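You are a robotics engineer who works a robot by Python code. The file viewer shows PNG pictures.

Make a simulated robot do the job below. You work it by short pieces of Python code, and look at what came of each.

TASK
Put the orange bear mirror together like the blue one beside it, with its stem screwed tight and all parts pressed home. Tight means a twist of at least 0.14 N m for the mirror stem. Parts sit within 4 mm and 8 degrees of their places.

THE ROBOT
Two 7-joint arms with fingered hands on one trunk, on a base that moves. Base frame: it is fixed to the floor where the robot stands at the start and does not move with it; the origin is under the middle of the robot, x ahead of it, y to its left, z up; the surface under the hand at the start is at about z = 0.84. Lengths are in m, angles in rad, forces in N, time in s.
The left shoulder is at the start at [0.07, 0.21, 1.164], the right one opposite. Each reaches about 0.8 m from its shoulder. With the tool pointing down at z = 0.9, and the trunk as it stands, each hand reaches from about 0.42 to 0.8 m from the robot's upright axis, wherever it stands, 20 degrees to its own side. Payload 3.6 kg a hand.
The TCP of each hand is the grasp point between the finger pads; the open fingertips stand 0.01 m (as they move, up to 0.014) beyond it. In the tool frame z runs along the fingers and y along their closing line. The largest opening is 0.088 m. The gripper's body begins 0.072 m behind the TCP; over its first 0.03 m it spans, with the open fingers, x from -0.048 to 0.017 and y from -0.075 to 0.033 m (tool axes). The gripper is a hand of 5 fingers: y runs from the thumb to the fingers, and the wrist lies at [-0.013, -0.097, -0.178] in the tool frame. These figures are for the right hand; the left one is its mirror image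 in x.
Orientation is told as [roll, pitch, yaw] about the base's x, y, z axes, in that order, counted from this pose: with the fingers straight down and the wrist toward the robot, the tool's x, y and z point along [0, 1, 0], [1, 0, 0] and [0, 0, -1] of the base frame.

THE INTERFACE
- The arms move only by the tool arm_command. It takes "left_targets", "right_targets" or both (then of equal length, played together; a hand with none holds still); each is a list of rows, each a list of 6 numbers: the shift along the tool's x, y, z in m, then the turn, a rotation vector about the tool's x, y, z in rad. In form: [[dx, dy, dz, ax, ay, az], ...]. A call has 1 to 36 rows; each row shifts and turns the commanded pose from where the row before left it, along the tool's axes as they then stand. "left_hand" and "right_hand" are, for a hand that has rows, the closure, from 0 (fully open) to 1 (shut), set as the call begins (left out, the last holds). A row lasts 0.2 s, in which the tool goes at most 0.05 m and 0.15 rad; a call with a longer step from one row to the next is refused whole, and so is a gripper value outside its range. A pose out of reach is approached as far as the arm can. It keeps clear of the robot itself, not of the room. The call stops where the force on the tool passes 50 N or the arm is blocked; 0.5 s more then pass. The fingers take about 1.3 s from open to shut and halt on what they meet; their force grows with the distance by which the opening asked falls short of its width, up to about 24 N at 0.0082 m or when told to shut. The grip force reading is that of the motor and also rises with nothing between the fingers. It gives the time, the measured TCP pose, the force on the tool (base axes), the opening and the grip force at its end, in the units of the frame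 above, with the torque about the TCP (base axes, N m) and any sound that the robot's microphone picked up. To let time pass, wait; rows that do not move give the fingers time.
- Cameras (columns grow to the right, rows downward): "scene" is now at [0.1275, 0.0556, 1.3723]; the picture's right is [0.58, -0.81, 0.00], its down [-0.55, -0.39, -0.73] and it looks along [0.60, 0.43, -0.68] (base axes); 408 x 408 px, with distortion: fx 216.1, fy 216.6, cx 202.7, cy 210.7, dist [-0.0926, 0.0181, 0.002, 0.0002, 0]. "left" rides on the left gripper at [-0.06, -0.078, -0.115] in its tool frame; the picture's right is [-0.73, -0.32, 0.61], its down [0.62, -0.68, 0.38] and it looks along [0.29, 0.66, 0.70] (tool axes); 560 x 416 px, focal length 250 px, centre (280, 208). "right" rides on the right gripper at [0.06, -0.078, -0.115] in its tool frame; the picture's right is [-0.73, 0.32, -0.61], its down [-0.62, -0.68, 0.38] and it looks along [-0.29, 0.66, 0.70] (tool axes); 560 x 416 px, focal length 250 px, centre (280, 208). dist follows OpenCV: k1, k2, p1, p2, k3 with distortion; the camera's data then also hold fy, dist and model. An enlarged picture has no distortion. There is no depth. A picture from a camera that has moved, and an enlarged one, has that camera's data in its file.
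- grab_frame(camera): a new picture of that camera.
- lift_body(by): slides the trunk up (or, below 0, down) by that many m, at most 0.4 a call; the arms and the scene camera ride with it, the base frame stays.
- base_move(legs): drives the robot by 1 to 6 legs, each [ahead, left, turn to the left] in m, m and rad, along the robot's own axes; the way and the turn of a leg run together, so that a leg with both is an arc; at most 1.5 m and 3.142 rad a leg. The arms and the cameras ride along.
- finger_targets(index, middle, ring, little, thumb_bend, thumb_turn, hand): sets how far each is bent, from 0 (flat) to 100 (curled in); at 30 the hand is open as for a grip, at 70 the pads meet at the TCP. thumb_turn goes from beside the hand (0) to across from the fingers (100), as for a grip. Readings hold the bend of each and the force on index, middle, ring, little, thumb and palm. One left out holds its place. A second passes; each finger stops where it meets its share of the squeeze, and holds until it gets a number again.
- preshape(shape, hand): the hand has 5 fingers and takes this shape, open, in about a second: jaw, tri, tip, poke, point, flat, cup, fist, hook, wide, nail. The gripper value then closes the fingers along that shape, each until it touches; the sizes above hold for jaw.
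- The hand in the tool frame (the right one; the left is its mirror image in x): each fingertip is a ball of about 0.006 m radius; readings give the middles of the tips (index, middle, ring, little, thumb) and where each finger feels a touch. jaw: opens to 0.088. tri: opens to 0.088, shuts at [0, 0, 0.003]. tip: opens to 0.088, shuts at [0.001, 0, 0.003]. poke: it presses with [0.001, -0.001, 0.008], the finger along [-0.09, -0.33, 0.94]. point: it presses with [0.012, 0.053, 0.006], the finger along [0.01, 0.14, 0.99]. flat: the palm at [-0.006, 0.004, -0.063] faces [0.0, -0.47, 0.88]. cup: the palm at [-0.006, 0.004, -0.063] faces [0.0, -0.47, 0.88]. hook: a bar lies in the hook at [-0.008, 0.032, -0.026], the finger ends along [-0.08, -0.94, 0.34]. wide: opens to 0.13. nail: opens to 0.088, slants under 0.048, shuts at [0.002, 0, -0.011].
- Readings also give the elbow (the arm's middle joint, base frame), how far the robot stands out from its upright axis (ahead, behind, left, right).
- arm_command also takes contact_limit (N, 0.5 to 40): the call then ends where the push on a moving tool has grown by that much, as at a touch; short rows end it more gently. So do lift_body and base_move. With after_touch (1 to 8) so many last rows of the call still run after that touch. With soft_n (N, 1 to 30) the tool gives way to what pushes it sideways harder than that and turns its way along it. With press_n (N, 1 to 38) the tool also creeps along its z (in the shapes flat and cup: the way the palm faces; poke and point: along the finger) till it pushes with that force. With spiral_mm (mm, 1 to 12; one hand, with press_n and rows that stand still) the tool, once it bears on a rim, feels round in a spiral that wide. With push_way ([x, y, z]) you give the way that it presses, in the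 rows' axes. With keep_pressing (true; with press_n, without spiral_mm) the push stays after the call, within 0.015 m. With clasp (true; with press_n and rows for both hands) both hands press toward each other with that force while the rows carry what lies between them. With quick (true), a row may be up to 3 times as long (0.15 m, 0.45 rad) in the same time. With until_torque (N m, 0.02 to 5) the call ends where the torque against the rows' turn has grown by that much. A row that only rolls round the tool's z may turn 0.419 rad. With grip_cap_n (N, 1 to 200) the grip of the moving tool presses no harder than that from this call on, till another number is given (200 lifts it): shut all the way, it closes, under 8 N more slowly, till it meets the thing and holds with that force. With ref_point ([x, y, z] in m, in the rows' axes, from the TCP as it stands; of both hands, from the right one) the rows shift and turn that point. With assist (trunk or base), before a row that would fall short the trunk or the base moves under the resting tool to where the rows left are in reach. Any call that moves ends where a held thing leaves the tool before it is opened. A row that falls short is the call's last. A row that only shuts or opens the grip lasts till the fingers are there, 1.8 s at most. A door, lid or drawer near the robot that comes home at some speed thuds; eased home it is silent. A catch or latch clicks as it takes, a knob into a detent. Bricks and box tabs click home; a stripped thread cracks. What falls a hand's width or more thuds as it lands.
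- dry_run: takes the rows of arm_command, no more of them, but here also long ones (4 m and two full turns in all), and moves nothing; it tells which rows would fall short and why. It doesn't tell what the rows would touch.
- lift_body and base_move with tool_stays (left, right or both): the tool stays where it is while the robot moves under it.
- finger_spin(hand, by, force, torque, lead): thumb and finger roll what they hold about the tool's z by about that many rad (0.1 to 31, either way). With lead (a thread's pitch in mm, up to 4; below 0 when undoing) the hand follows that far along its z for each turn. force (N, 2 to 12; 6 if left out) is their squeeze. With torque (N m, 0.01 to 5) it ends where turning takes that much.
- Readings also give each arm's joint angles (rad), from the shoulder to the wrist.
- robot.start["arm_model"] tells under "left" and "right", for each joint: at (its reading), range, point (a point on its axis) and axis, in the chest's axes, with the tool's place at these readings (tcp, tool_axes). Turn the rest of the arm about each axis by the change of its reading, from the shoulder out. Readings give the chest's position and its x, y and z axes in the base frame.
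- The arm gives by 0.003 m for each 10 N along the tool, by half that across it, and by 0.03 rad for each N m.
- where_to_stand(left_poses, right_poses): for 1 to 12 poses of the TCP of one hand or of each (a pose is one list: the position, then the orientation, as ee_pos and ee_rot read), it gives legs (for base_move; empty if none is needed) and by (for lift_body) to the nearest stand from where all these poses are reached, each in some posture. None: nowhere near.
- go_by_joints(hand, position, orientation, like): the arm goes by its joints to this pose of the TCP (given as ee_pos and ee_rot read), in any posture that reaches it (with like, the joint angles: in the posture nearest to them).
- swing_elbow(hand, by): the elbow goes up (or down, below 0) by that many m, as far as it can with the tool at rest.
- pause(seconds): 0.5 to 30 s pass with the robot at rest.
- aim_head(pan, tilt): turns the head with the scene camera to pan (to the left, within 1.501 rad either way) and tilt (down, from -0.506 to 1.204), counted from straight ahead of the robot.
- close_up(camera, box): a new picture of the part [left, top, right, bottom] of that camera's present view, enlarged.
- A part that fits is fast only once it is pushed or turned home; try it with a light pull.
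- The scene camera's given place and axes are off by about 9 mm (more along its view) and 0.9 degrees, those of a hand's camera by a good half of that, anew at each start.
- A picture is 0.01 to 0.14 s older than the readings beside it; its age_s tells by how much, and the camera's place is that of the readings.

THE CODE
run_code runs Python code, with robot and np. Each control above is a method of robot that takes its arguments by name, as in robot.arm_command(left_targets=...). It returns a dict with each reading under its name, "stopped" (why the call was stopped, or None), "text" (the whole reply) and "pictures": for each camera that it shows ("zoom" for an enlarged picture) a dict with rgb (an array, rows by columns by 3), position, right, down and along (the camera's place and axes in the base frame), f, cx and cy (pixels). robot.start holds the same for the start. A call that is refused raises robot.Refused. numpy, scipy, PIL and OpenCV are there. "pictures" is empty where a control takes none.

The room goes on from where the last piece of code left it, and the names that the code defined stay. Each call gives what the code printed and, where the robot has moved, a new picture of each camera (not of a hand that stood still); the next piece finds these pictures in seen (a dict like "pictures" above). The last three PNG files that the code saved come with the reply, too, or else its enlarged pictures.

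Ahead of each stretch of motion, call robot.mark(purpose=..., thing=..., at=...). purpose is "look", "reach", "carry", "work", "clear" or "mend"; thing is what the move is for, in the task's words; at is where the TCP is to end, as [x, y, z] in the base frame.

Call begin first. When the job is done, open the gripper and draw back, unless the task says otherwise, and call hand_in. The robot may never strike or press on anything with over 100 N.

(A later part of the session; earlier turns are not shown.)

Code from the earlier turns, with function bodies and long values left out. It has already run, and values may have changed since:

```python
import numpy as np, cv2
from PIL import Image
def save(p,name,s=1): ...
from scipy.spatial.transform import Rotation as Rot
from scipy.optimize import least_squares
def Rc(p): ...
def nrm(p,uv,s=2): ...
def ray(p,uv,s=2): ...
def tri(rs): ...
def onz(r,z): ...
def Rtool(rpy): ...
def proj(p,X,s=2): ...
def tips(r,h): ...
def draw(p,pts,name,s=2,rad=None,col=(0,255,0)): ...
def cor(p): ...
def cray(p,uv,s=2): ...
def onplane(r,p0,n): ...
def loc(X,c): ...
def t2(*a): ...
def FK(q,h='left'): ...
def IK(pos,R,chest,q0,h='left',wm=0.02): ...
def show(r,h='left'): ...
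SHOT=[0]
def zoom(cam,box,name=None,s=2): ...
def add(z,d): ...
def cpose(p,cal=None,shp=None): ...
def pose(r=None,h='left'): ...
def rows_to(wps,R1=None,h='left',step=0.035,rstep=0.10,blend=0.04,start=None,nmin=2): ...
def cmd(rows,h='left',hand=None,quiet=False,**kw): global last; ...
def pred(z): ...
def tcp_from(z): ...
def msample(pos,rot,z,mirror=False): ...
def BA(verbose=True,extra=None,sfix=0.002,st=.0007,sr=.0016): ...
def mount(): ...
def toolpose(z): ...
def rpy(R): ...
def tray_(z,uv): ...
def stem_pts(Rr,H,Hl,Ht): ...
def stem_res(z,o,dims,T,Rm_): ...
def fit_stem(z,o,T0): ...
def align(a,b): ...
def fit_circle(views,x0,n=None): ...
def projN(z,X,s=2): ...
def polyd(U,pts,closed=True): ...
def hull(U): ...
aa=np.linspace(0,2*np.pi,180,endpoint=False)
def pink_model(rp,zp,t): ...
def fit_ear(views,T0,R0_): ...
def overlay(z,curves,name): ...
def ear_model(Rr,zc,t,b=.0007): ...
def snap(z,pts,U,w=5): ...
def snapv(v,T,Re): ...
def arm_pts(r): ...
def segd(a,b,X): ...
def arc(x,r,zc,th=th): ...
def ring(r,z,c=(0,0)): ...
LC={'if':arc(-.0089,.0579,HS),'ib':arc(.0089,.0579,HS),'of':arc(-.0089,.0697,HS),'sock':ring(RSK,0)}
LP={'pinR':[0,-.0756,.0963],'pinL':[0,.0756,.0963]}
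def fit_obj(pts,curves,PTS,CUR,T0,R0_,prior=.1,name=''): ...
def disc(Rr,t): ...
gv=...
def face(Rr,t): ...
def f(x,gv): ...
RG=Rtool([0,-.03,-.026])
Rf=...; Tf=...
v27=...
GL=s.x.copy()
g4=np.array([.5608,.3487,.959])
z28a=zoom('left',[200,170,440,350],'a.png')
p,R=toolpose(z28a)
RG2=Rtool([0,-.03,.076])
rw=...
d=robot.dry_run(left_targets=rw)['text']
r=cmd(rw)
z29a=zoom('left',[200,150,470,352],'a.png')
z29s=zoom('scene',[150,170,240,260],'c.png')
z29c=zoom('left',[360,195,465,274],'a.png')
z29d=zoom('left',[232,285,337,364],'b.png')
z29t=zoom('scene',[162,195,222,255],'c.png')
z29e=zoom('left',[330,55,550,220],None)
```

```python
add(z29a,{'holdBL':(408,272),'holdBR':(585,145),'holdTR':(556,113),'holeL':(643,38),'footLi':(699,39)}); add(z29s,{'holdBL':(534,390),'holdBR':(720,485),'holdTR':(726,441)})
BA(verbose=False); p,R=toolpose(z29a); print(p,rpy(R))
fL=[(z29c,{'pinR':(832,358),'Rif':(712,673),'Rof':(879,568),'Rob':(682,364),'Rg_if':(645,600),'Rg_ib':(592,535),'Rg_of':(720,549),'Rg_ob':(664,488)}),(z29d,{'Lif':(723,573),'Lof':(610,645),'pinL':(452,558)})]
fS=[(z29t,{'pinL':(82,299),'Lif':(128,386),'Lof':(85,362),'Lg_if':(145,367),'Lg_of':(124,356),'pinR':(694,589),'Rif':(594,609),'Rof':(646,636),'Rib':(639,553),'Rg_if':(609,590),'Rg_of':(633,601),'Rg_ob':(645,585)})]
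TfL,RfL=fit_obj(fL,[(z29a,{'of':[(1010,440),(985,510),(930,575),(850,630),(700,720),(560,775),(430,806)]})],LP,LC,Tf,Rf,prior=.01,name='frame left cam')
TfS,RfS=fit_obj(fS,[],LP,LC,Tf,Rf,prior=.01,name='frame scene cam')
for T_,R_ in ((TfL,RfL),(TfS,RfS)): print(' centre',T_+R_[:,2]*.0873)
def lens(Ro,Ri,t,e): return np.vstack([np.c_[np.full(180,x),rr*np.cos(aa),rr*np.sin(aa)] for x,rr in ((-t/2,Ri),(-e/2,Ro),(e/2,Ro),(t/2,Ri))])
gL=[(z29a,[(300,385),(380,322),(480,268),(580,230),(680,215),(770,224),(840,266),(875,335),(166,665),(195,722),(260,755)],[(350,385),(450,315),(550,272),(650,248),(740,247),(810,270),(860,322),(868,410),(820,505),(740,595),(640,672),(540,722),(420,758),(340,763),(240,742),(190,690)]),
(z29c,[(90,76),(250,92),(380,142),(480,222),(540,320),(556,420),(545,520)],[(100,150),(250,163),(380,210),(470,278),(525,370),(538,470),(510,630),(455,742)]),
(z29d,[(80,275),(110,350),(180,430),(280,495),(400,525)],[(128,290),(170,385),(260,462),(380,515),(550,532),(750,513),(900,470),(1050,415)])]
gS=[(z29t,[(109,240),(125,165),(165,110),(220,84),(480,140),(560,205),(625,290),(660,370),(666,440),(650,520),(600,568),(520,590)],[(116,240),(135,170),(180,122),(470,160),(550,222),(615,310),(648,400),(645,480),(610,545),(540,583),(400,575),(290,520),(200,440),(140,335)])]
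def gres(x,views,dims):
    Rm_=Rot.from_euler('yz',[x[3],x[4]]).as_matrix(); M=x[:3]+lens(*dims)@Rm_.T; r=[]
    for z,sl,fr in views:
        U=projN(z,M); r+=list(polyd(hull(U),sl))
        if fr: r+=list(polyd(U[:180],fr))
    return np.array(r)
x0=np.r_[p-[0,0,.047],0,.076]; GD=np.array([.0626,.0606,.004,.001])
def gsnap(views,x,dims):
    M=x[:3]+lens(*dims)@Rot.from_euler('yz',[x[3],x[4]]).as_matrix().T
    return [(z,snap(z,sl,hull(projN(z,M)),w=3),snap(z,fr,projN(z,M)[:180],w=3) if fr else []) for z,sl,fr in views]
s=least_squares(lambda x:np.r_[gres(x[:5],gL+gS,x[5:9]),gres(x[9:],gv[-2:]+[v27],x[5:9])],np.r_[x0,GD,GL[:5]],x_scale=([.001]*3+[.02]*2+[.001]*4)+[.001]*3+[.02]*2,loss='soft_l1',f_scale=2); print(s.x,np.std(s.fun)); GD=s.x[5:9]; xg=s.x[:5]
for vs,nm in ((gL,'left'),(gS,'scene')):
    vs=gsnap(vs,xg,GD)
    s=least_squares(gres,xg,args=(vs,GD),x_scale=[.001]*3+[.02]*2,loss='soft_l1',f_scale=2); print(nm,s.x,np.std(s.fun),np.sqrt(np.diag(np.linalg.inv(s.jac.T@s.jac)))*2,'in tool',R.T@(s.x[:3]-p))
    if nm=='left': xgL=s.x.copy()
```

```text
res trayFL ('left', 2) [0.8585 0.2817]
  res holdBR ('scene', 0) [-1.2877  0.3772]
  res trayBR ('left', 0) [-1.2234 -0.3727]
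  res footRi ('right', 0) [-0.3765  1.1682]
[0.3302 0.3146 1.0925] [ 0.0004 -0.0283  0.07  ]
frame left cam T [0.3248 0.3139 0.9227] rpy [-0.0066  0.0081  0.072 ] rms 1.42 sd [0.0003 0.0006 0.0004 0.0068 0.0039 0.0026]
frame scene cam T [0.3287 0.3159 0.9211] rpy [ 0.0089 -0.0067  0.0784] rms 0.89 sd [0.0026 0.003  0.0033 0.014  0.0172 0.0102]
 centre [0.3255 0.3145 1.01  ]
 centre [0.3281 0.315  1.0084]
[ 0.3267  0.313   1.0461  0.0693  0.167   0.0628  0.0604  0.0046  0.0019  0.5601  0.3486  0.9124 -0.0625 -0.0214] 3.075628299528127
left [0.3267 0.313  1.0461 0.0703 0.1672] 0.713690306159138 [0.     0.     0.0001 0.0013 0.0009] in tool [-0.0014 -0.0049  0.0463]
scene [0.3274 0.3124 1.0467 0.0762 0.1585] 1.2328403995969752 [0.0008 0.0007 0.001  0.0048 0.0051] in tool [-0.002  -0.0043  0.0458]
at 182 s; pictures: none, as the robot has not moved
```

```python
def glass_to(xg,cen,yaw,p,R):
    Rg=Rot.from_euler('yz',[xg[3],xg[4]]).as_matrix(); dR=Rot.from_euler('z',yaw).as_matrix()@Rg.T
    return cen+dR@(p-xg[:3]),dR@R
cF=TfL+RfL[:,2]*.0873
p1,R1=glass_to(xgL,cF+[0,0,.030],.074,p,R)
r=cmd(rows_to([p1],R1,start=(p,R),step=.006,rstep=.035)); print(r['left_fingertips'])
z30a=zoom('left',[200,150,470,352],'a.png'); pred(z30a)
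z30c=zoom('left',[355,190,460,269],'b.png'); z30d=zoom('left',[232,285,337,364],'c.png'); z30t=zoom('scene',[162,195,222,255],None)
```

```text
t 183.9 stop None | pos [0.3261 0.3158 1.0871] rot [0.007, -0.098, -0.019] F [0.5, -0.3, -0.9] M [-0.05, 0.01, -0.01] gap 0.0001 grip 16.1 elbow [-0.0155, 0.5143, 1.2572]
[[-0.005, 0.0025, 0.0039], [0.0057, 0.0039, 0.0038], [0.0209, -0.0039, -0.0557], [0.0312, -0.0045, -0.0593], [0.0024, -0.0087, 0.0026]]
{'stem_tip': [393, 425], 'trayFL': [465, 598], 'holdBL': [409, 332], 'holdBR': [579, 195], 'ear1': [609, 393], 'ear2': [748, 291], 'pinL': [626, 61], 'holeL': [627, 88], 'stud': [867, 696], 'tabcorner': [149, 416], 'footLo': [660, 104], 'footLi': [683, 86], 'holdTR': [547, 164], 'lowLif': [696, 53], 'lowLib': [669, 25], 'lowLof': [666, 78], 'lowLob': [640, 50]}
at 184 s; pictures: scene, left, a.png, b.png, c.png
```

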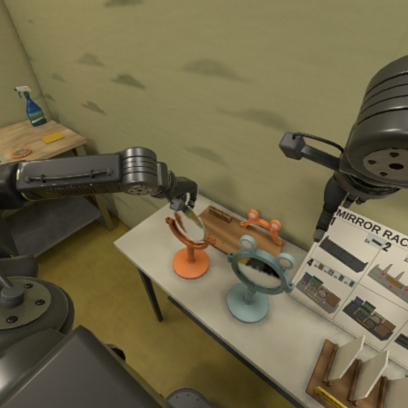

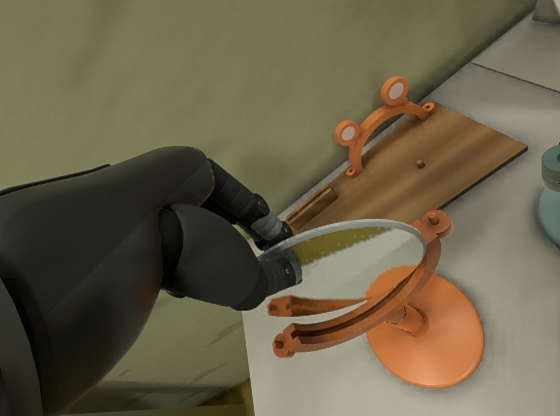

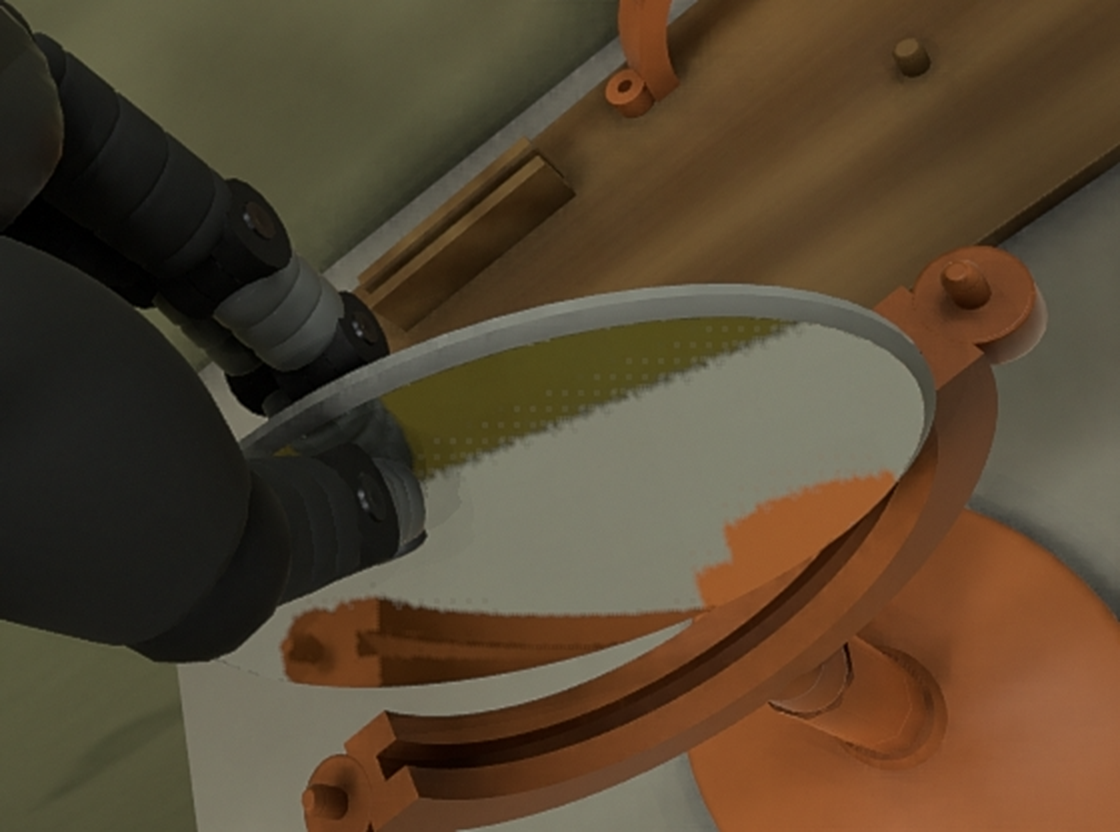

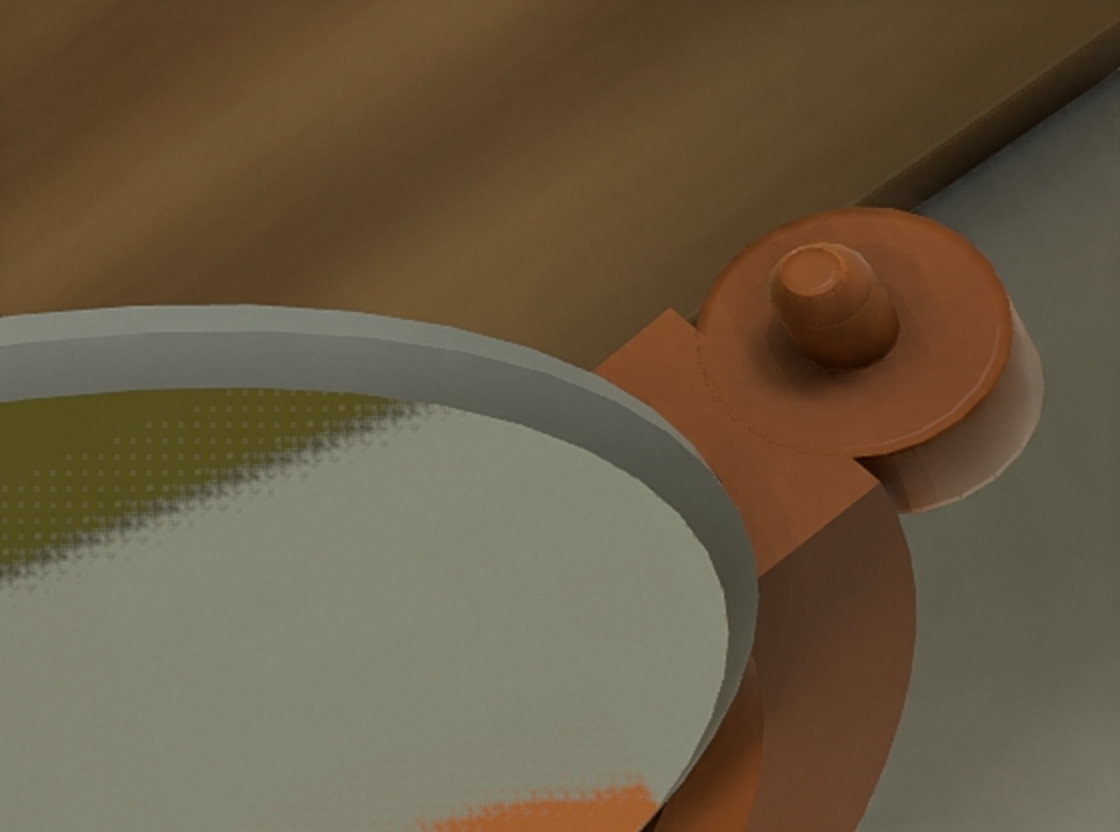

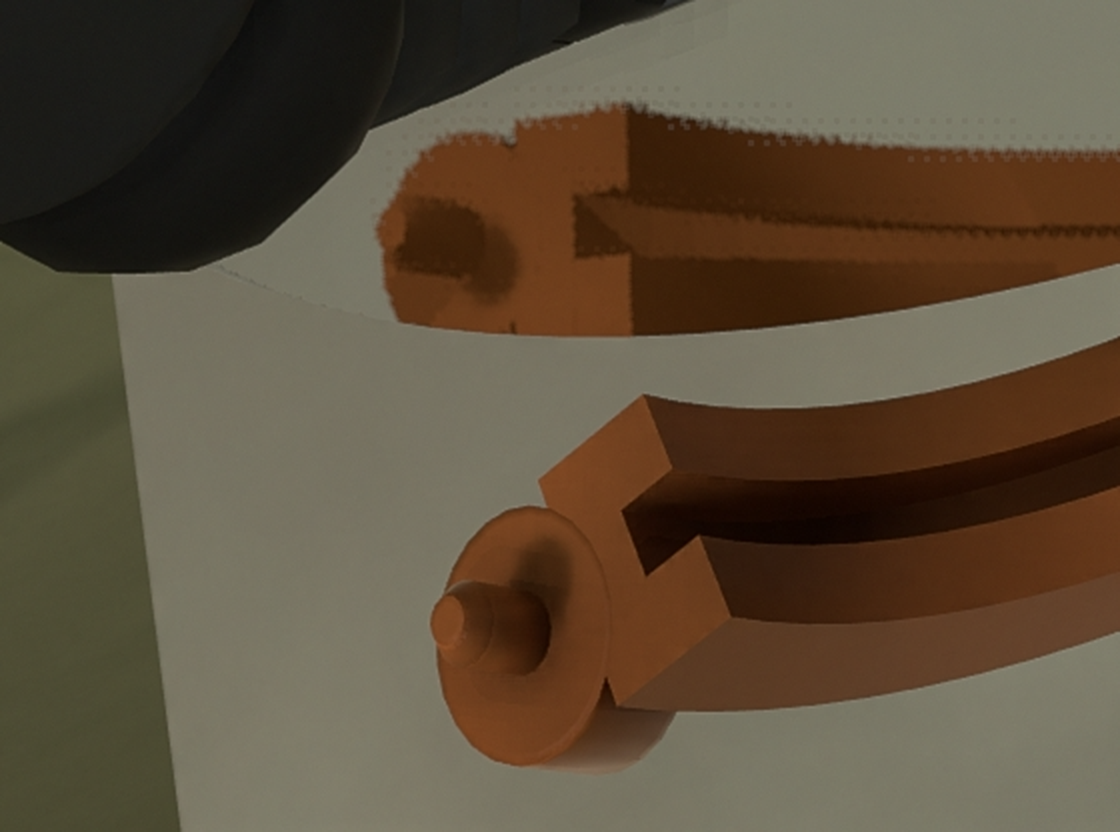

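```python
add(z30a,{'holdBL':(406,331),'holdBR':(577,194),'holdTR':(544,163),'holeL':(625,86),'footLi':(681,84)})
BA(verbose=False); p,R=toolpose(z30a); print(p,rpy(R))
fL=[(z30c,{'pinR':(808,271),'Rof':(879,484),'Rob':(670,308)}),(z30d,{'Lif':(731,616),'Lof':(618,706),'pinL':(447,622),'Lib':(644,395),'Lob':(539,482),'Lg_if':(699,536),'Lg_ib':(672,469),'Lg_of':(647,576),'Lg_ob':(622,511)})]
TfL,RfL=fit_obj(fL,[(z30a,{'of':[(997,400),(975,490),(925,565),(850,635),(700,742),(560,800),(470,823)]})],LP,LC,TfL,RfL,prior=.01,name='frame left cam'); cF=TfL+RfL[:,2]*.0873; print(cF)
gL=[(z30a,[(270,418),(380,360),(500,317),(600,294),(700,284),(800,290),(880,317),(925,365)],[(400,382),(500,347),(600,325),(700,317),(800,322),(870,342),(915,385),(915,455),(830,545),(660,641),(560,670),(450,686),(350,686),(280,678)]),
(z30c,[(100,309),(250,305),(400,319),(550,355),(680,430),(745,520),(759,600),(735,705)],[(100,393),(250,388),(400,400),(550,436),(660,495),(720,580),(724,680)]),
(z30d,[],[(250,282),(350,313),(450,330),(600,337),(750,330),(900,310),(1050,279)])]
def gres(x,views,dims):
    Rm_=Rot.from_euler('yz',[x[3],x[4]]).as_matrix(); M=x[:3]+lens(*dims)@Rm_.T; r=[]
    for z,sl,fr in views:
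        U=projN(z,M)
        if len(sl): r+=list(polyd(hull(U),sl))
        if len(fr): r+=list(polyd(U[:180],fr))
    return np.array(r)
def fit_glass(views,x0):
    s=least_squares(gres,x0,args=(views,GD),x_scale=[.001]*3+[.02]*2,loss='soft_l1',f_scale=2); print('glass',s.x,np.std(s.fun).round(2)); return s.x
xg=fit_glass(gL,np.r_[cF+[0,0,.03],0,-.1]); print('in tool',R.T@(xg[:3]-p),'rel',xg[:3]-cF)
last=robot.pause(seconds=0.6); SHOT[0]+=1; print(last['left_fingertips'],last['left_touch'],last['left_finger forces'])
z31a=zoom('left',[200,150,470,352],'a.png'); z31t=zoom('scene',[162,195,222,255],'b.png')
```

```text
res trayFL ('left', 2) [0.8563 0.2771]
  res holdBR ('scene', 0) [-1.2888  0.3854]
  res trayBR ('left', 0) [-1.2187 -0.3747]
  res footRi ('right', 0) [-0.3771  1.1705]
[0.3256 0.3163 1.0869] [ 0.0072 -0.0979 -0.0193]
frame left cam T [0.3267 0.3137 0.9236] rpy [-0.0132 -0.0078  0.0694] rms 1.53 sd [0.0003 0.0005 0.0004 0.0071 0.0039 0.0035]
[0.326  0.3148 1.0109]
glass [ 0.3248  0.3148  1.041  -0.0322 -0.1683] 2.52
in tool [-0.0018 -0.0052  0.0456] rel [-0.0011  0.0001  0.0301]
[[-0.0071, 0.0013, 0.0022], [0.0057, 0.0039, 0.0038], [0.0209, -0.0039, -0.0557], [0.0312, -0.0045, -0.0593], [0.0014, -0.0082, 0.0017]] [[-0.0074, -0.0021, 0.0025], [0.0057, 0.0011, 0.0029], None, None, [0.0013, -0.004, 0.0013]] [7.5, 8.5, 0.0, 0.0, 16.1, 0.0]
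at 184 s; pictures: scene, a.png, b.png
```

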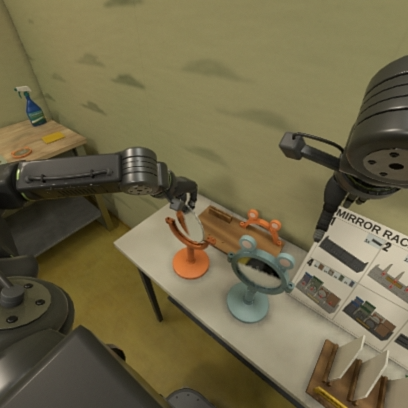

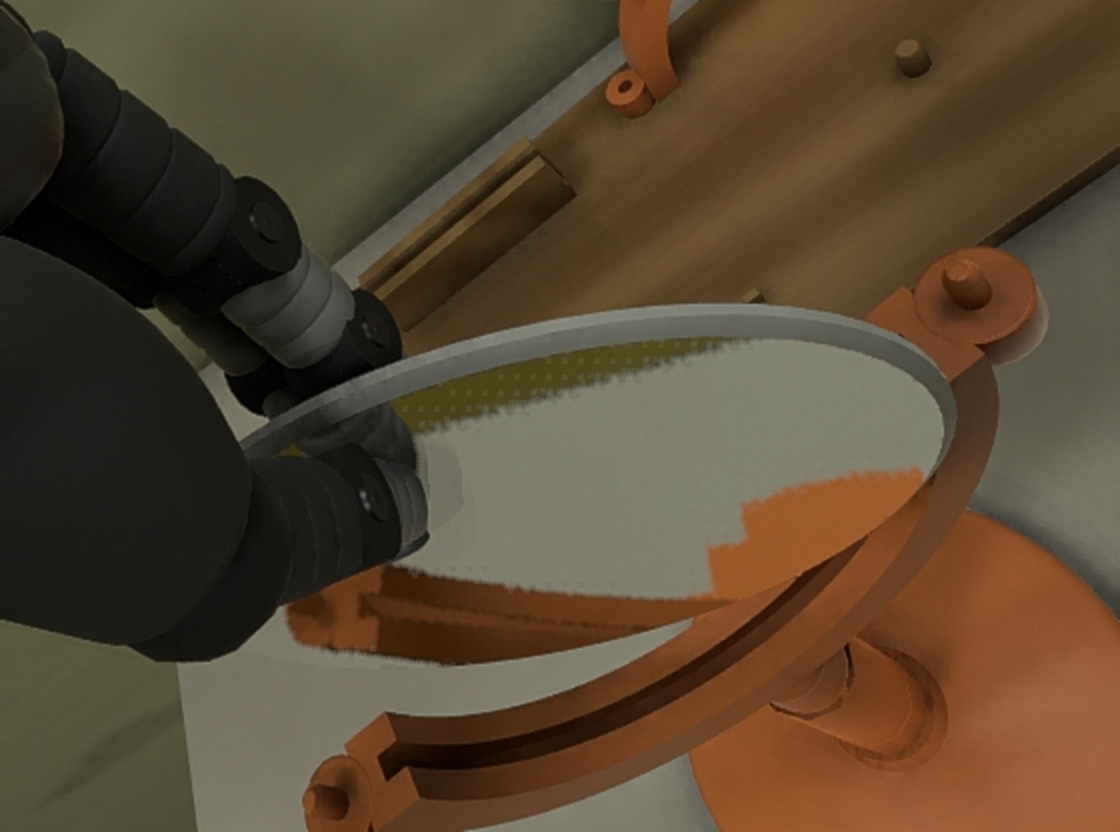

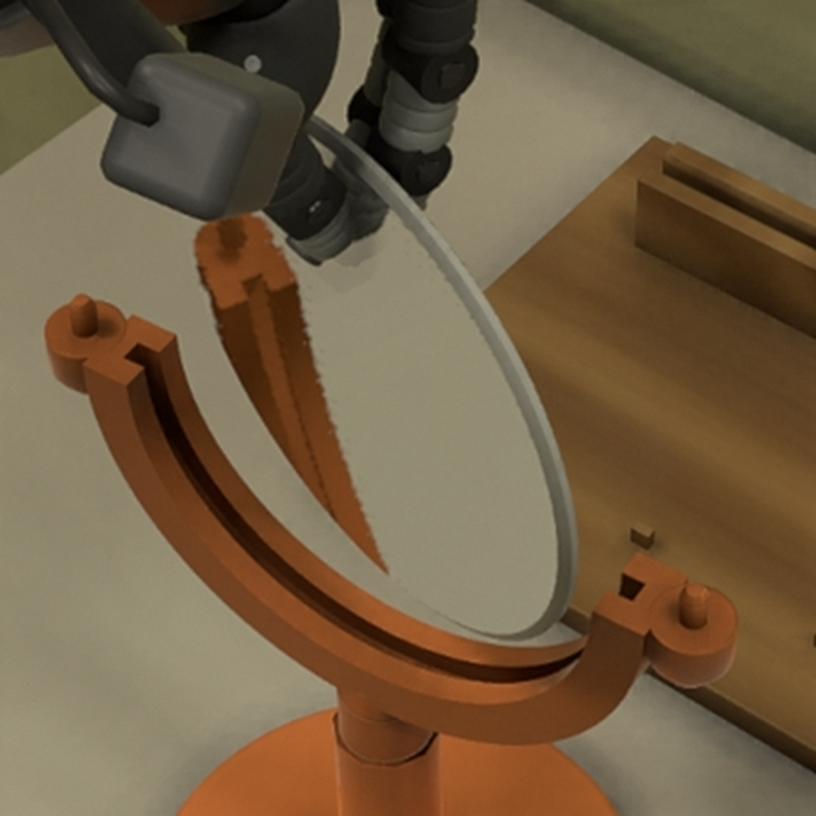

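```python
ims=[]
for i in range(6):
    last=robot.pause(seconds=0.8); SHOT[0]+=1
    f_=last['left_fingertips']; print(last['time'],f_[0],f_[1],f_[4],last['left_finger forces'],last['left_bend'],last['left_grip_force'],last['left_ft_force'])
    z=zoom('left',[200,150,470,352]); ims.append(z['rgb'])
Image.fromarray(np.vstack([np.hstack(ims[:3]),np.hstack(ims[3:])])).save('a.png')
```

```text
185.3 [-0.0064, 0.002, 0.0028] [0.0057, 0.0039, 0.0038] [0.0001, -0.0089, 0.0018] [8.6, 6.8, 0.0, 0.0, 15.0, 0.0] [70.0, 71.0, 100.0, 100.0, 69.0, 100.0] 16.2 [-0.2, 0.0, -0.8]
186.1 [-0.0058, 0.0029, 0.0046] [0.0056, 0.0027, 0.002] [-0.0013, -0.0079, 0.0029] [9.5, 5.7, 0.1, 0.1, 14.7, 0.1] [70.0, 71.0, 100.0, 100.0, 68.0, 100.0] 15.9 [-1.0, 0.6, -1.0]
186.9 [-0.0082, 0.0024, 0.0025] [0.0076, 0.0028, 0.0012] [-0.0019, -0.0082, 0.0039] [10.3, 5.4, 0.0, 0.0, 15.8, 0.0] [70.0, 71.0, 100.0, 100.0, 68.0, 100.0] 16.5 [0.6, 0.2, -1.0]
187.7 [-0.0082, 0.0024, 0.0025] [0.0076, 0.0025, 0.0019] [-0.0023, -0.0087, 0.0021] [10.4, 5.2, 0.0, 0.0, 15.7, 0.0] [70.0, 71.0, 100.0, 100.0, 68.0, 100.0] 15.8 [0.1, 0.4, -1.1]
188.5 [-0.0082, 0.0024, 0.0025] [0.0076, 0.0025, 0.0019] [-0.0023, -0.0087, 0.0021] [10.4, 5.2, 0.1, 0.1, 15.7, 0.1] [70.0, 71.0, 100.0, 100.0, 68.0, 100.0] 16.2 [-0.5, 0.5, -0.6]
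189.3 [-0.0079, 0.0036, 0.0024] [0.0113, -0.0002, 0.0026] [-0.0023, -0.0087, 0.0021] [11.3, 5.0, 0.0, 0.1, 16.4, 0.1] [70.0, 72.0, 100.0, 100.0, 69.0, 100.0] 16.1 [1.1, -0.1, -1.4]
at 189 s; pictures: scene, a.png
```

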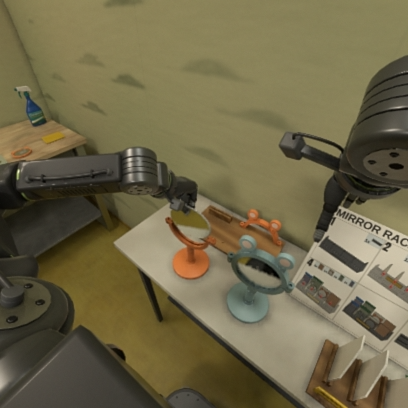

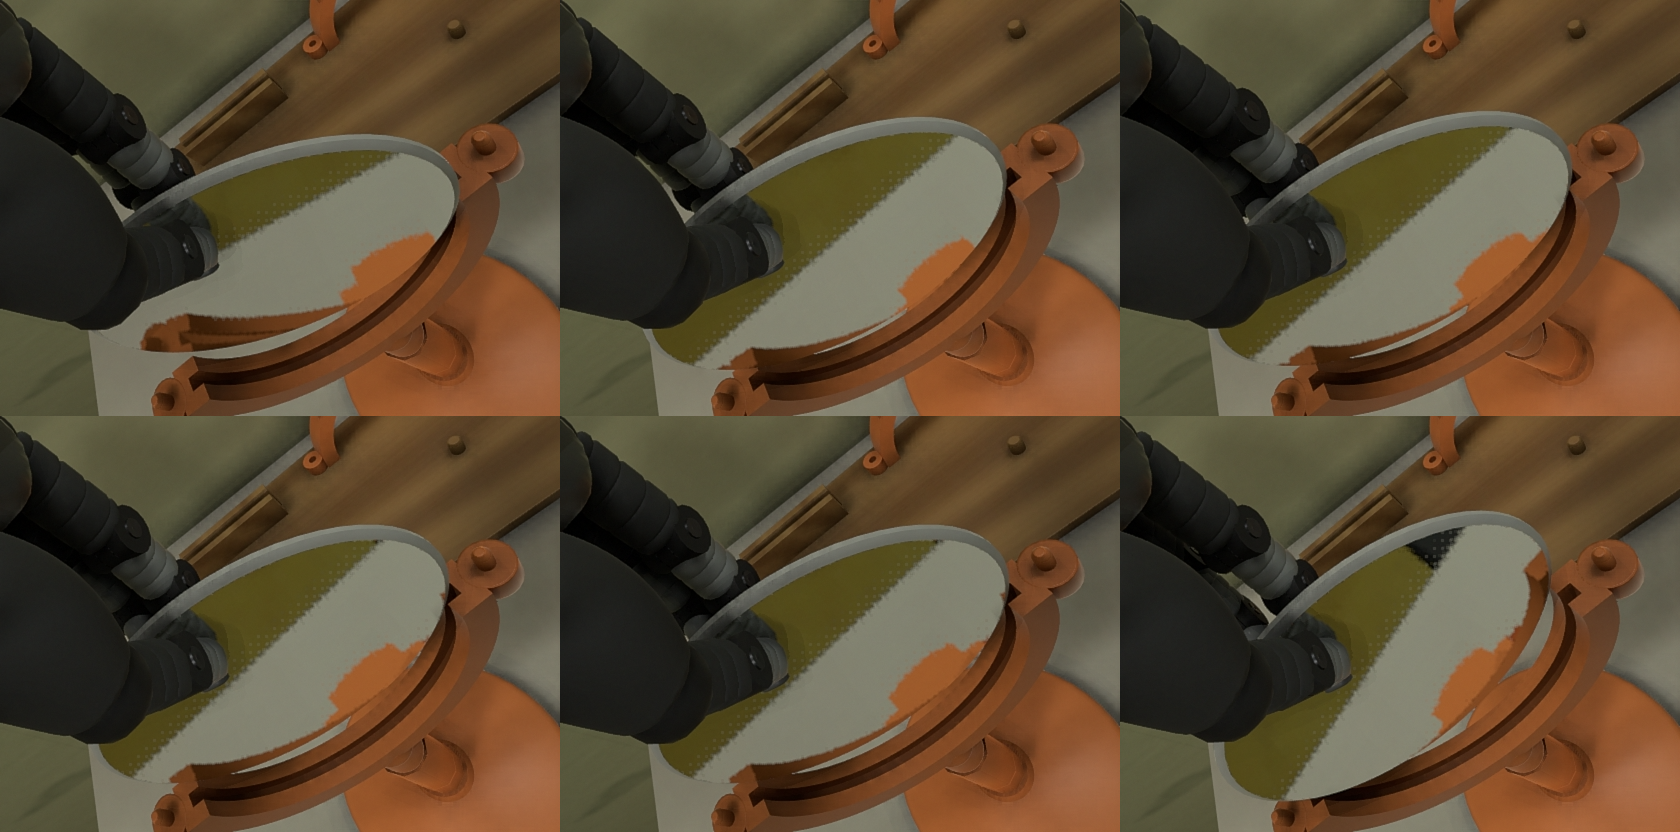

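```python
def watch(n=6,sec=.6,name='a.png'):
    global last
    ims=[]; Z=[]
    for i in range(n):
        last=robot.pause(seconds=sec); SHOT[0]+=1
        f_=last['left_fingertips']; print(last['time'],f_[0],f_[1],f_[4],last['left_finger forces'],last['left_bend'],last['left_grip_force'],last['left_ft_force'])
        z=zoom('left',[200,150,470,352]); ims.append(z['rgb']); Z.append(z)
    h=(n+1)//2; ims+= [ims[-1]]*(2*h-n)
    Image.fromarray(np.vstack([np.hstack(ims[:h]),np.hstack(ims[h:])])).save(name); return Z
r=cmd([[0]*6]*2,grip_cap_n=200)
Z=watch()
```

```text
t 190.3 stop None | pos [0.3263 0.3159 1.0872] rot [0.007, -0.098, -0.019] F [0.8, -0.6, 0.1] M [0.01, -0.01, 0.0] gap 0.0001 grip 24.1 elbow [-0.0155, 0.5143, 1.2572]
190.9 [-0.0064, 0.0032, 0.0031] [0.0077, 0.0012, 0.0018] [-0.0032, -0.0081, 0.0032] [16.1, 7.3, 0.0, 0.0, 23.4, 0.0] [70.0, 72.0, 100.0, 100.0, 69.0, 100.0] 24.2 [-0.4, -1.4, -1.5]
191.5 [-0.0068, 0.0021, 0.0034] [0.0064, 0.0018, 0.0021] [-0.0018, -0.0083, 0.0025] [15.6, 9.2, 0.0, 0.0, 24.8, 0.1] [70.0, 72.0, 100.0, 100.0, 69.0, 100.0] 24.0 [0.0, 0.0, -0.4]
192.1 [-0.0068, 0.0021, 0.0034] [0.0064, 0.0018, 0.0021] [-0.0018, -0.0083, 0.0025] [15.3, 9.8, 0.0, 0.0, 25.1, 0.0] [70.0, 72.0, 100.0, 100.0, 69.0, 100.0] 24.1 [-0.2, -0.3, -1.4]
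192.7 [-0.0068, 0.0021, 0.0034] [0.008, 0.0018, 0.0021] [-0.0018, -0.0083, 0.0025] [14.9, 10.9, 0.0, 0.0, 25.8, 0.0] [71.0, 72.0, 100.0, 100.0, 68.0, 100.0] 24.7 [0.2, -0.4, -0.6]
193.3 [-0.0068, 0.0021, 0.0034] [0.0056, 0.0022, 0.0018] [-0.0018, -0.0083, 0.0025] [13.9, 9.6, 0.0, 0.1, 23.6, 0.0] [71.0, 71.0, 100.0, 100.0, 69.0, 100.0] 23.6 [0.8, 0.4, -2.5]
193.9 [-0.0068, 0.0021, 0.0034] [0.0091, 0.0029, 0.0036] [-0.0015, -0.0072, 0.0019] [14.7, 8.3, 0.1, 0.0, 23.0, 0.1] [71.0, 71.0, 100.0, 100.0, 69.0, 100.0] 23.8 [0.8, 0.3, -2.0]
at 194 s; pictures: scene, a.png
```

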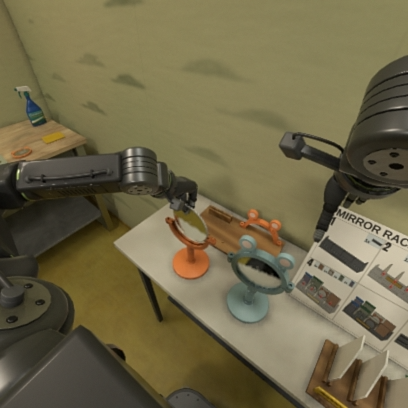

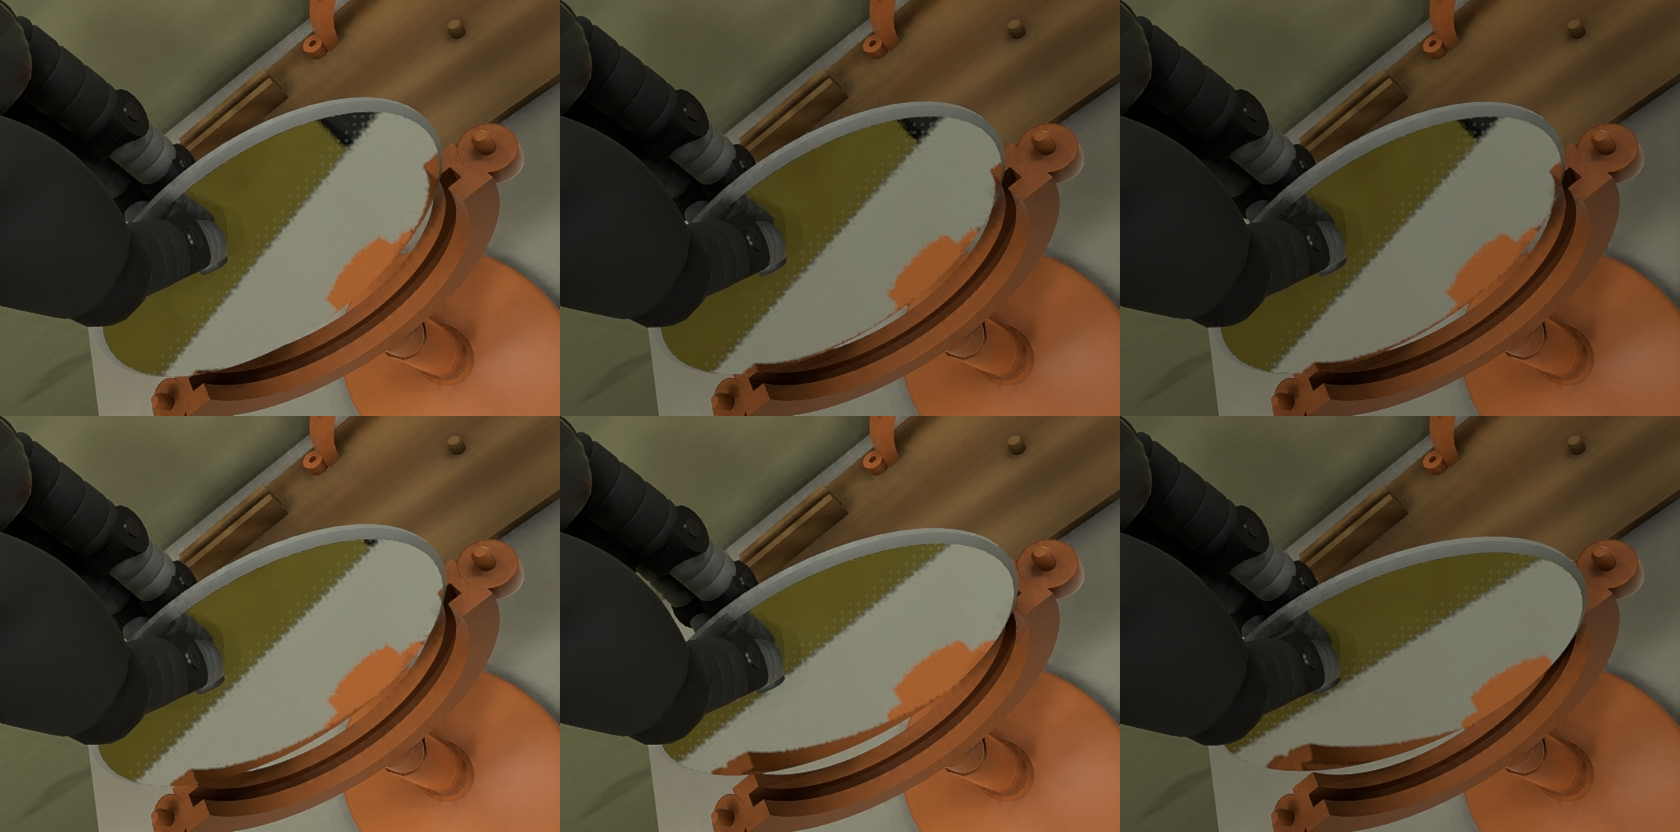

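```python
from scipy.ndimage import map_coordinates
def toolcam(z):
    # picture with the camera placed in the tool frame
    t,Rm_=mount(); return t,Rm_
def projT(z,X):
    t,Rm_=mount(); c=(X-t)@Rm_; n=c[:,:2]/c[:,2:]
    return n*z['f']+np.array([z['cx'],z['cy']])
ZREF=z30a; pREF,RREF=toolpose(z30a)
def grad(z):
    im=cv2.GaussianBlur(z['rgb'].astype(np.float32),(0,0),.8)
    return cv2.Sobel(im,cv2.CV_32F,1,0,ksize=3)/8,cv2.Sobel(im,cv2.CV_32F,0,1,ksize=3)/8
def handmask(z):
    g=z['rgb'].astype(float); m=(g.max(2)<52)&((g.max(2)-g.min(2))<14)
    m=cv2.morphologyEx(m.astype(np.uint8),cv2.MORPH_OPEN,np.ones((7,7),np.uint8)); m[:,230:]=0
    return cv2.dilate(m,np.ones((9,9),np.uint8))>0
A90=np.linspace(0,2*np.pi,120,endpoint=False)
def gcurves(x):
    Rm_=Rot.from_euler('yz',[x[3],x[4]]).as_matrix(); Ro,Ri,t,e=GD
    F=np.c_[np.full(120,-t/2),Ri*np.cos(A90),Ri*np.sin(A90)]; B=np.c_[np.full(120,e/2),Ro*np.cos(A90),Ro*np.sin(A90)]
    B=B[(np.sin(A90)>.05)]
    return [(x[:3]+C@Rm_.T) for C in (F,B)]
def track(z,p,R,x0,wide=True):
    gx,gy=grad(z); hm=handmask(z)
    def score(x,gx=gx,gy=gy):
        s=0
        for C in gcurves(x):
            U=projT(z,(C-p)@R); tg=np.gradient(U,axis=0); n=np.c_[-tg[:,1],tg[:,0]]; n/=np.linalg.norm(n,axis=1)[:,None]
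            ui=np.clip(np.round(U).astype(int),0,[559,415]); ok=~hm[ui[:,1],ui[:,0]]
            Uf=U.astype(np.float32)[None]
            a=cv2.remap(gx,Uf[...,0],Uf[...,1],cv2.INTER_LINEAR)[0]; b=cv2.remap(gy,Uf[...,0],Uf[...,1],cv2.INTER_LINEAR)[0]
            g=np.linalg.norm(a*n[:,:1]+b*n[:,1:],axis=1); s+=(np.sqrt(np.minimum(g,12))*ok).sum()
        return s
    Rg0=Rot.from_euler('yz',[x0[3],x0[4]]).as_matrix(); piv=x0[:3]+Rg0[:,2]*.043
    def mk(v):
        Rg=Rot.from_euler('yz',[v[3],v[4]]).as_matrix(); return np.r_[piv+v[:3]-Rg[:,2]*.043,v[3],v[4]]
    c=[]
    for yw in np.arange(-.3,.36,.015):
        for pt in np.arange(-.09,.091,.015):
            for dx in (-.001,0,.001):
                v=np.array([dx,0,0,pt,yw]); c.append((score(mk(v)),v))
    c.sort(key=lambda t:-t[0]); from scipy.optimize import minimize
    sc=np.array([.0005,.0007,.0005,.008,.008]); best=None
    for _,v in c[:8]:
        m=minimize(lambda u:-score(mk(v+u*sc))+((v+u*sc)[2]/.001)**2*2,np.zeros(5),method='Nelder-Mead',options=dict(initial_simplex=np.vstack([np.zeros(5),np.eye(5)]),xatol=.03,fatol=.05))
        if best is None or m.fun<best[0]: best=(m.fun,mk(v+m.x*sc))
    return best[1],-best[0]
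def edges(x,cF,yF):
    Rg=Rot.from_euler('yz',[x[3],x[4]]).as_matrix(); RF=Rot.from_euler('z',yF).as_matrix()
    return [np.round(RF.T@(x[:3]+Rg@np.array([0,s*.0579,-.0243])-cF)*1000,1) for s in (1,-1)]
import time; t0=time.time(); ims=[]
for z in [z30a,z31a]+Z:
    x,sc=track(z,pREF,RREF,xg); print(np.round(x,4),round(sc),edges(x,cF,.072))
    im=z['rgb'].copy()
    for C in gcurves(x):
        for u in projT(z,(C-pREF)@RREF): cv2.circle(im,(int(round(u[0])),int(round(u[1]))),1,(0,255,0),-1)
    ims.append(im)
print(time.time()-t0)
Image.fromarray(np.vstack([np.hstack(ims[:3]),np.hstack(ims[5:8])])).save('a.png')
```

```text
[ 0.3251  0.3148  1.041  -0.0339 -0.1752] 392 [array([14.1, 56. ,  5.8]), array([-14.2, -56.3,   5.8])]
[ 0.3246  0.314   1.041  -0.0371 -0.2324] 367 [array([16.8, 54.3,  5.8]), array([-17.9, -56.2,   5.8])]
[ 0.327   0.3113  1.0383 -0.0479  0.1227] 411 [array([-1. , 54.4,  3.2]), array([  4.8, -61.3,   3.2])]
[ 0.3255  0.3117  1.04   -0.0323  0.0658] 396 [array([ 0.5, 54.9,  4.9]), array([ -0.3, -60.9,   4.9])]
[ 0.326   0.3118  1.0411 -0.0582  0.069 ] 424 [array([ 1.4, 54.9,  6. ]), array([  1.1, -60.9,   6. ])]
[ 0.3254  0.3126  1.0412 -0.0622  0.0441] 438 [array([ 2.4, 55.7,  6.1]), array([ -0.8, -60. ,   6.1])]
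[ 0.3256  0.3118  1.0421 -0.0458 -0.0306] 385 [array([ 6.5, 54.5,  6.9]), array([ -5.4, -60.7,   6.9])]
[ 0.3248  0.3113  1.0398 -0.033  -0.0679] 414 [array([ 7.5, 53.8,  4.7]), array([ -8.7, -60.8,   4.7])]
29.68986201286316
at 194 s; pictures: a.png
```

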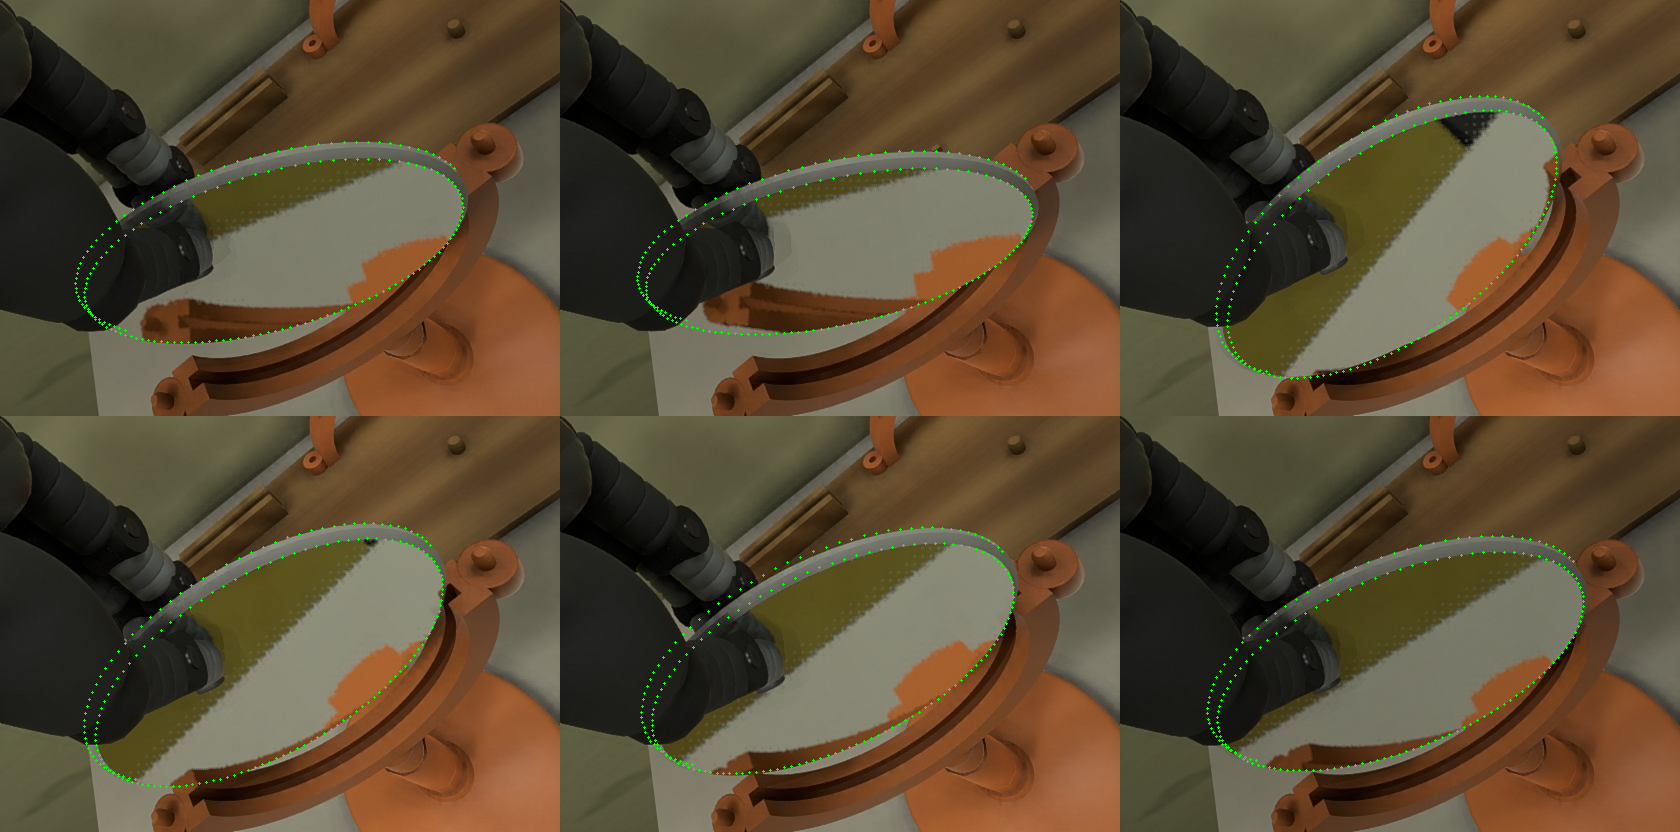

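```python
robot.mark(purpose='mend',thing='mirror glass',at=[0.326,0.316,1.087])
last=robot.finger_targets(thumb_bend=74,hand='left'); SHOT[0]+=1; show(last); print(last['left_fingertips'],last['left_finger forces'],last['left_bend'],last['left_shape']); print(last['text'].split('head pan')[1])
Z=watch(4)
```

```text
t 194.9 stop None | pos [0.3264 0.3159 1.0872] rot [0.007, -0.098, -0.019] F [-0.2, 0.2, -1.5] M [-0.03, 0.01, 0.0] gap 0.0001 grip 11.8 elbow [-0.0155, 0.5143, 1.2572]
[[-0.0051, -0.0047, 0.0008], [0.0066, -0.0026, 0.0001], [0.0209, -0.0039, -0.0557], [0.0312, -0.0045, -0.0593], [0.0015, -0.0149, 0.0034]] [7.1, 4.5, 0.0, 0.1, 12.0, 0.0] [73.0, 73.0, 100.0, 100.0, 70.0, 100.0] fingers
, tilt: [0.62, 0.745]
195.5 [-0.0051, -0.0047, 0.0008] [0.0066, -0.0026, 0.0001] [0.0015, -0.0149, 0.0034] [7.1, 4.4, 0.1, 0.0, 11.9, 0.0] [73.0, 73.0, 100.0, 100.0, 70.0, 100.0] 11.9 [-0.7, 0.4, -1.8]
196.1 [-0.0051, -0.0047, 0.0008] [0.0066, -0.0026, 0.0001] [0.0015, -0.0149, 0.0034] [7.1, 4.4, 0.0, 0.1, 11.8, 0.1] [73.0, 73.0, 100.0, 100.0, 70.0, 100.0] 11.8 [-0.4, 0.2, -1.4]
196.7 [-0.0051, -0.0047, 0.0008] [0.0066, -0.0026, 0.0001] [0.0015, -0.0149, 0.0034] [7.1, 4.5, 0.0, 0.0, 11.9, 0.0] [73.0, 73.0, 100.0, 100.0, 70.0, 100.0] 11.5 [0.2, -0.1, -1.2]
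197.3 [-0.0051, -0.0047, 0.0008] [0.0066, -0.0026, 0.0001] [0.0015, -0.0149, 0.0034] [7.2, 4.4, 0.1, 0.0, 11.9, 0.1] [73.0, 73.0, 100.0, 100.0, 70.0, 100.0] 11.7 [0.5, 0.0, -2.0]
at 197 s; pictures: scene, a.png
```

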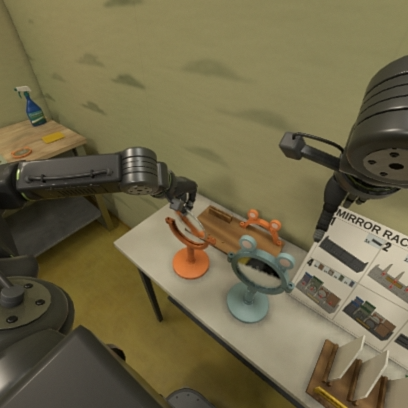

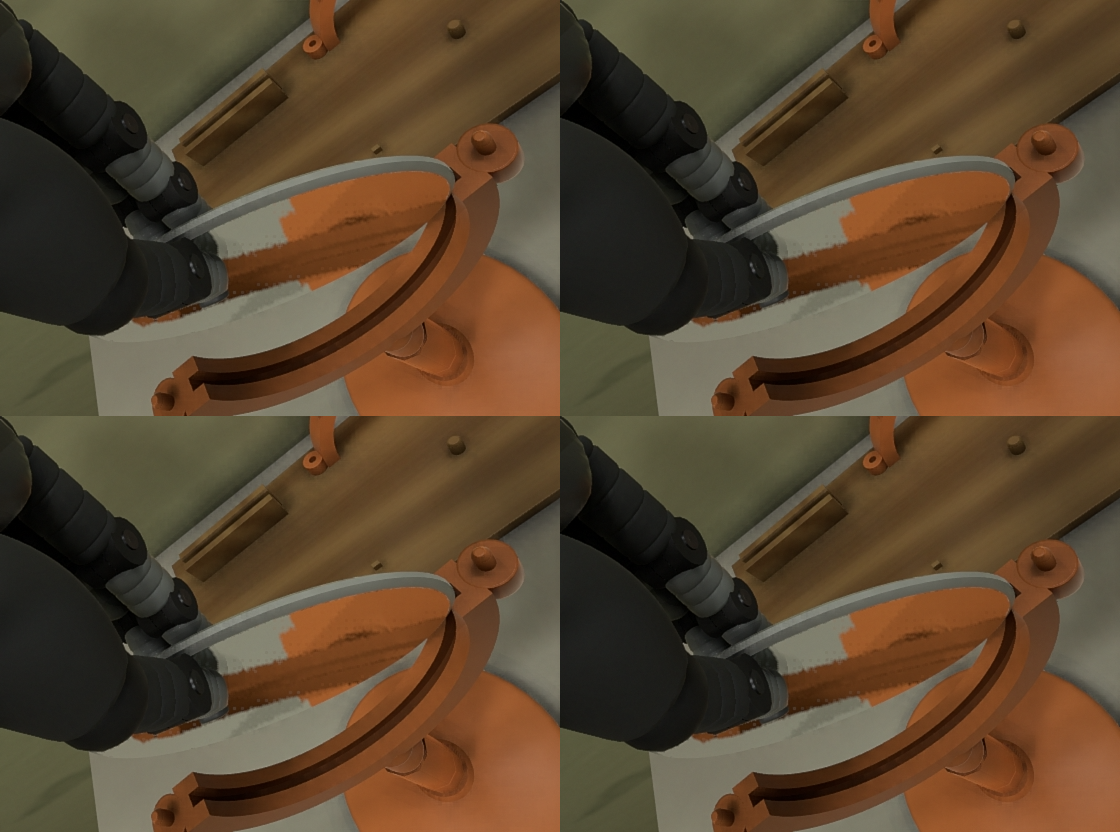

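```python
z32a=zoom('left',[200,150,470,352],'a.png'); z32c=zoom('left',[355,205,460,284],'b.png'); z32t=zoom('scene',[162,195,222,255],'c.png')
```

```text
at 197 s; pictures: a.png, b.png, c.png
```

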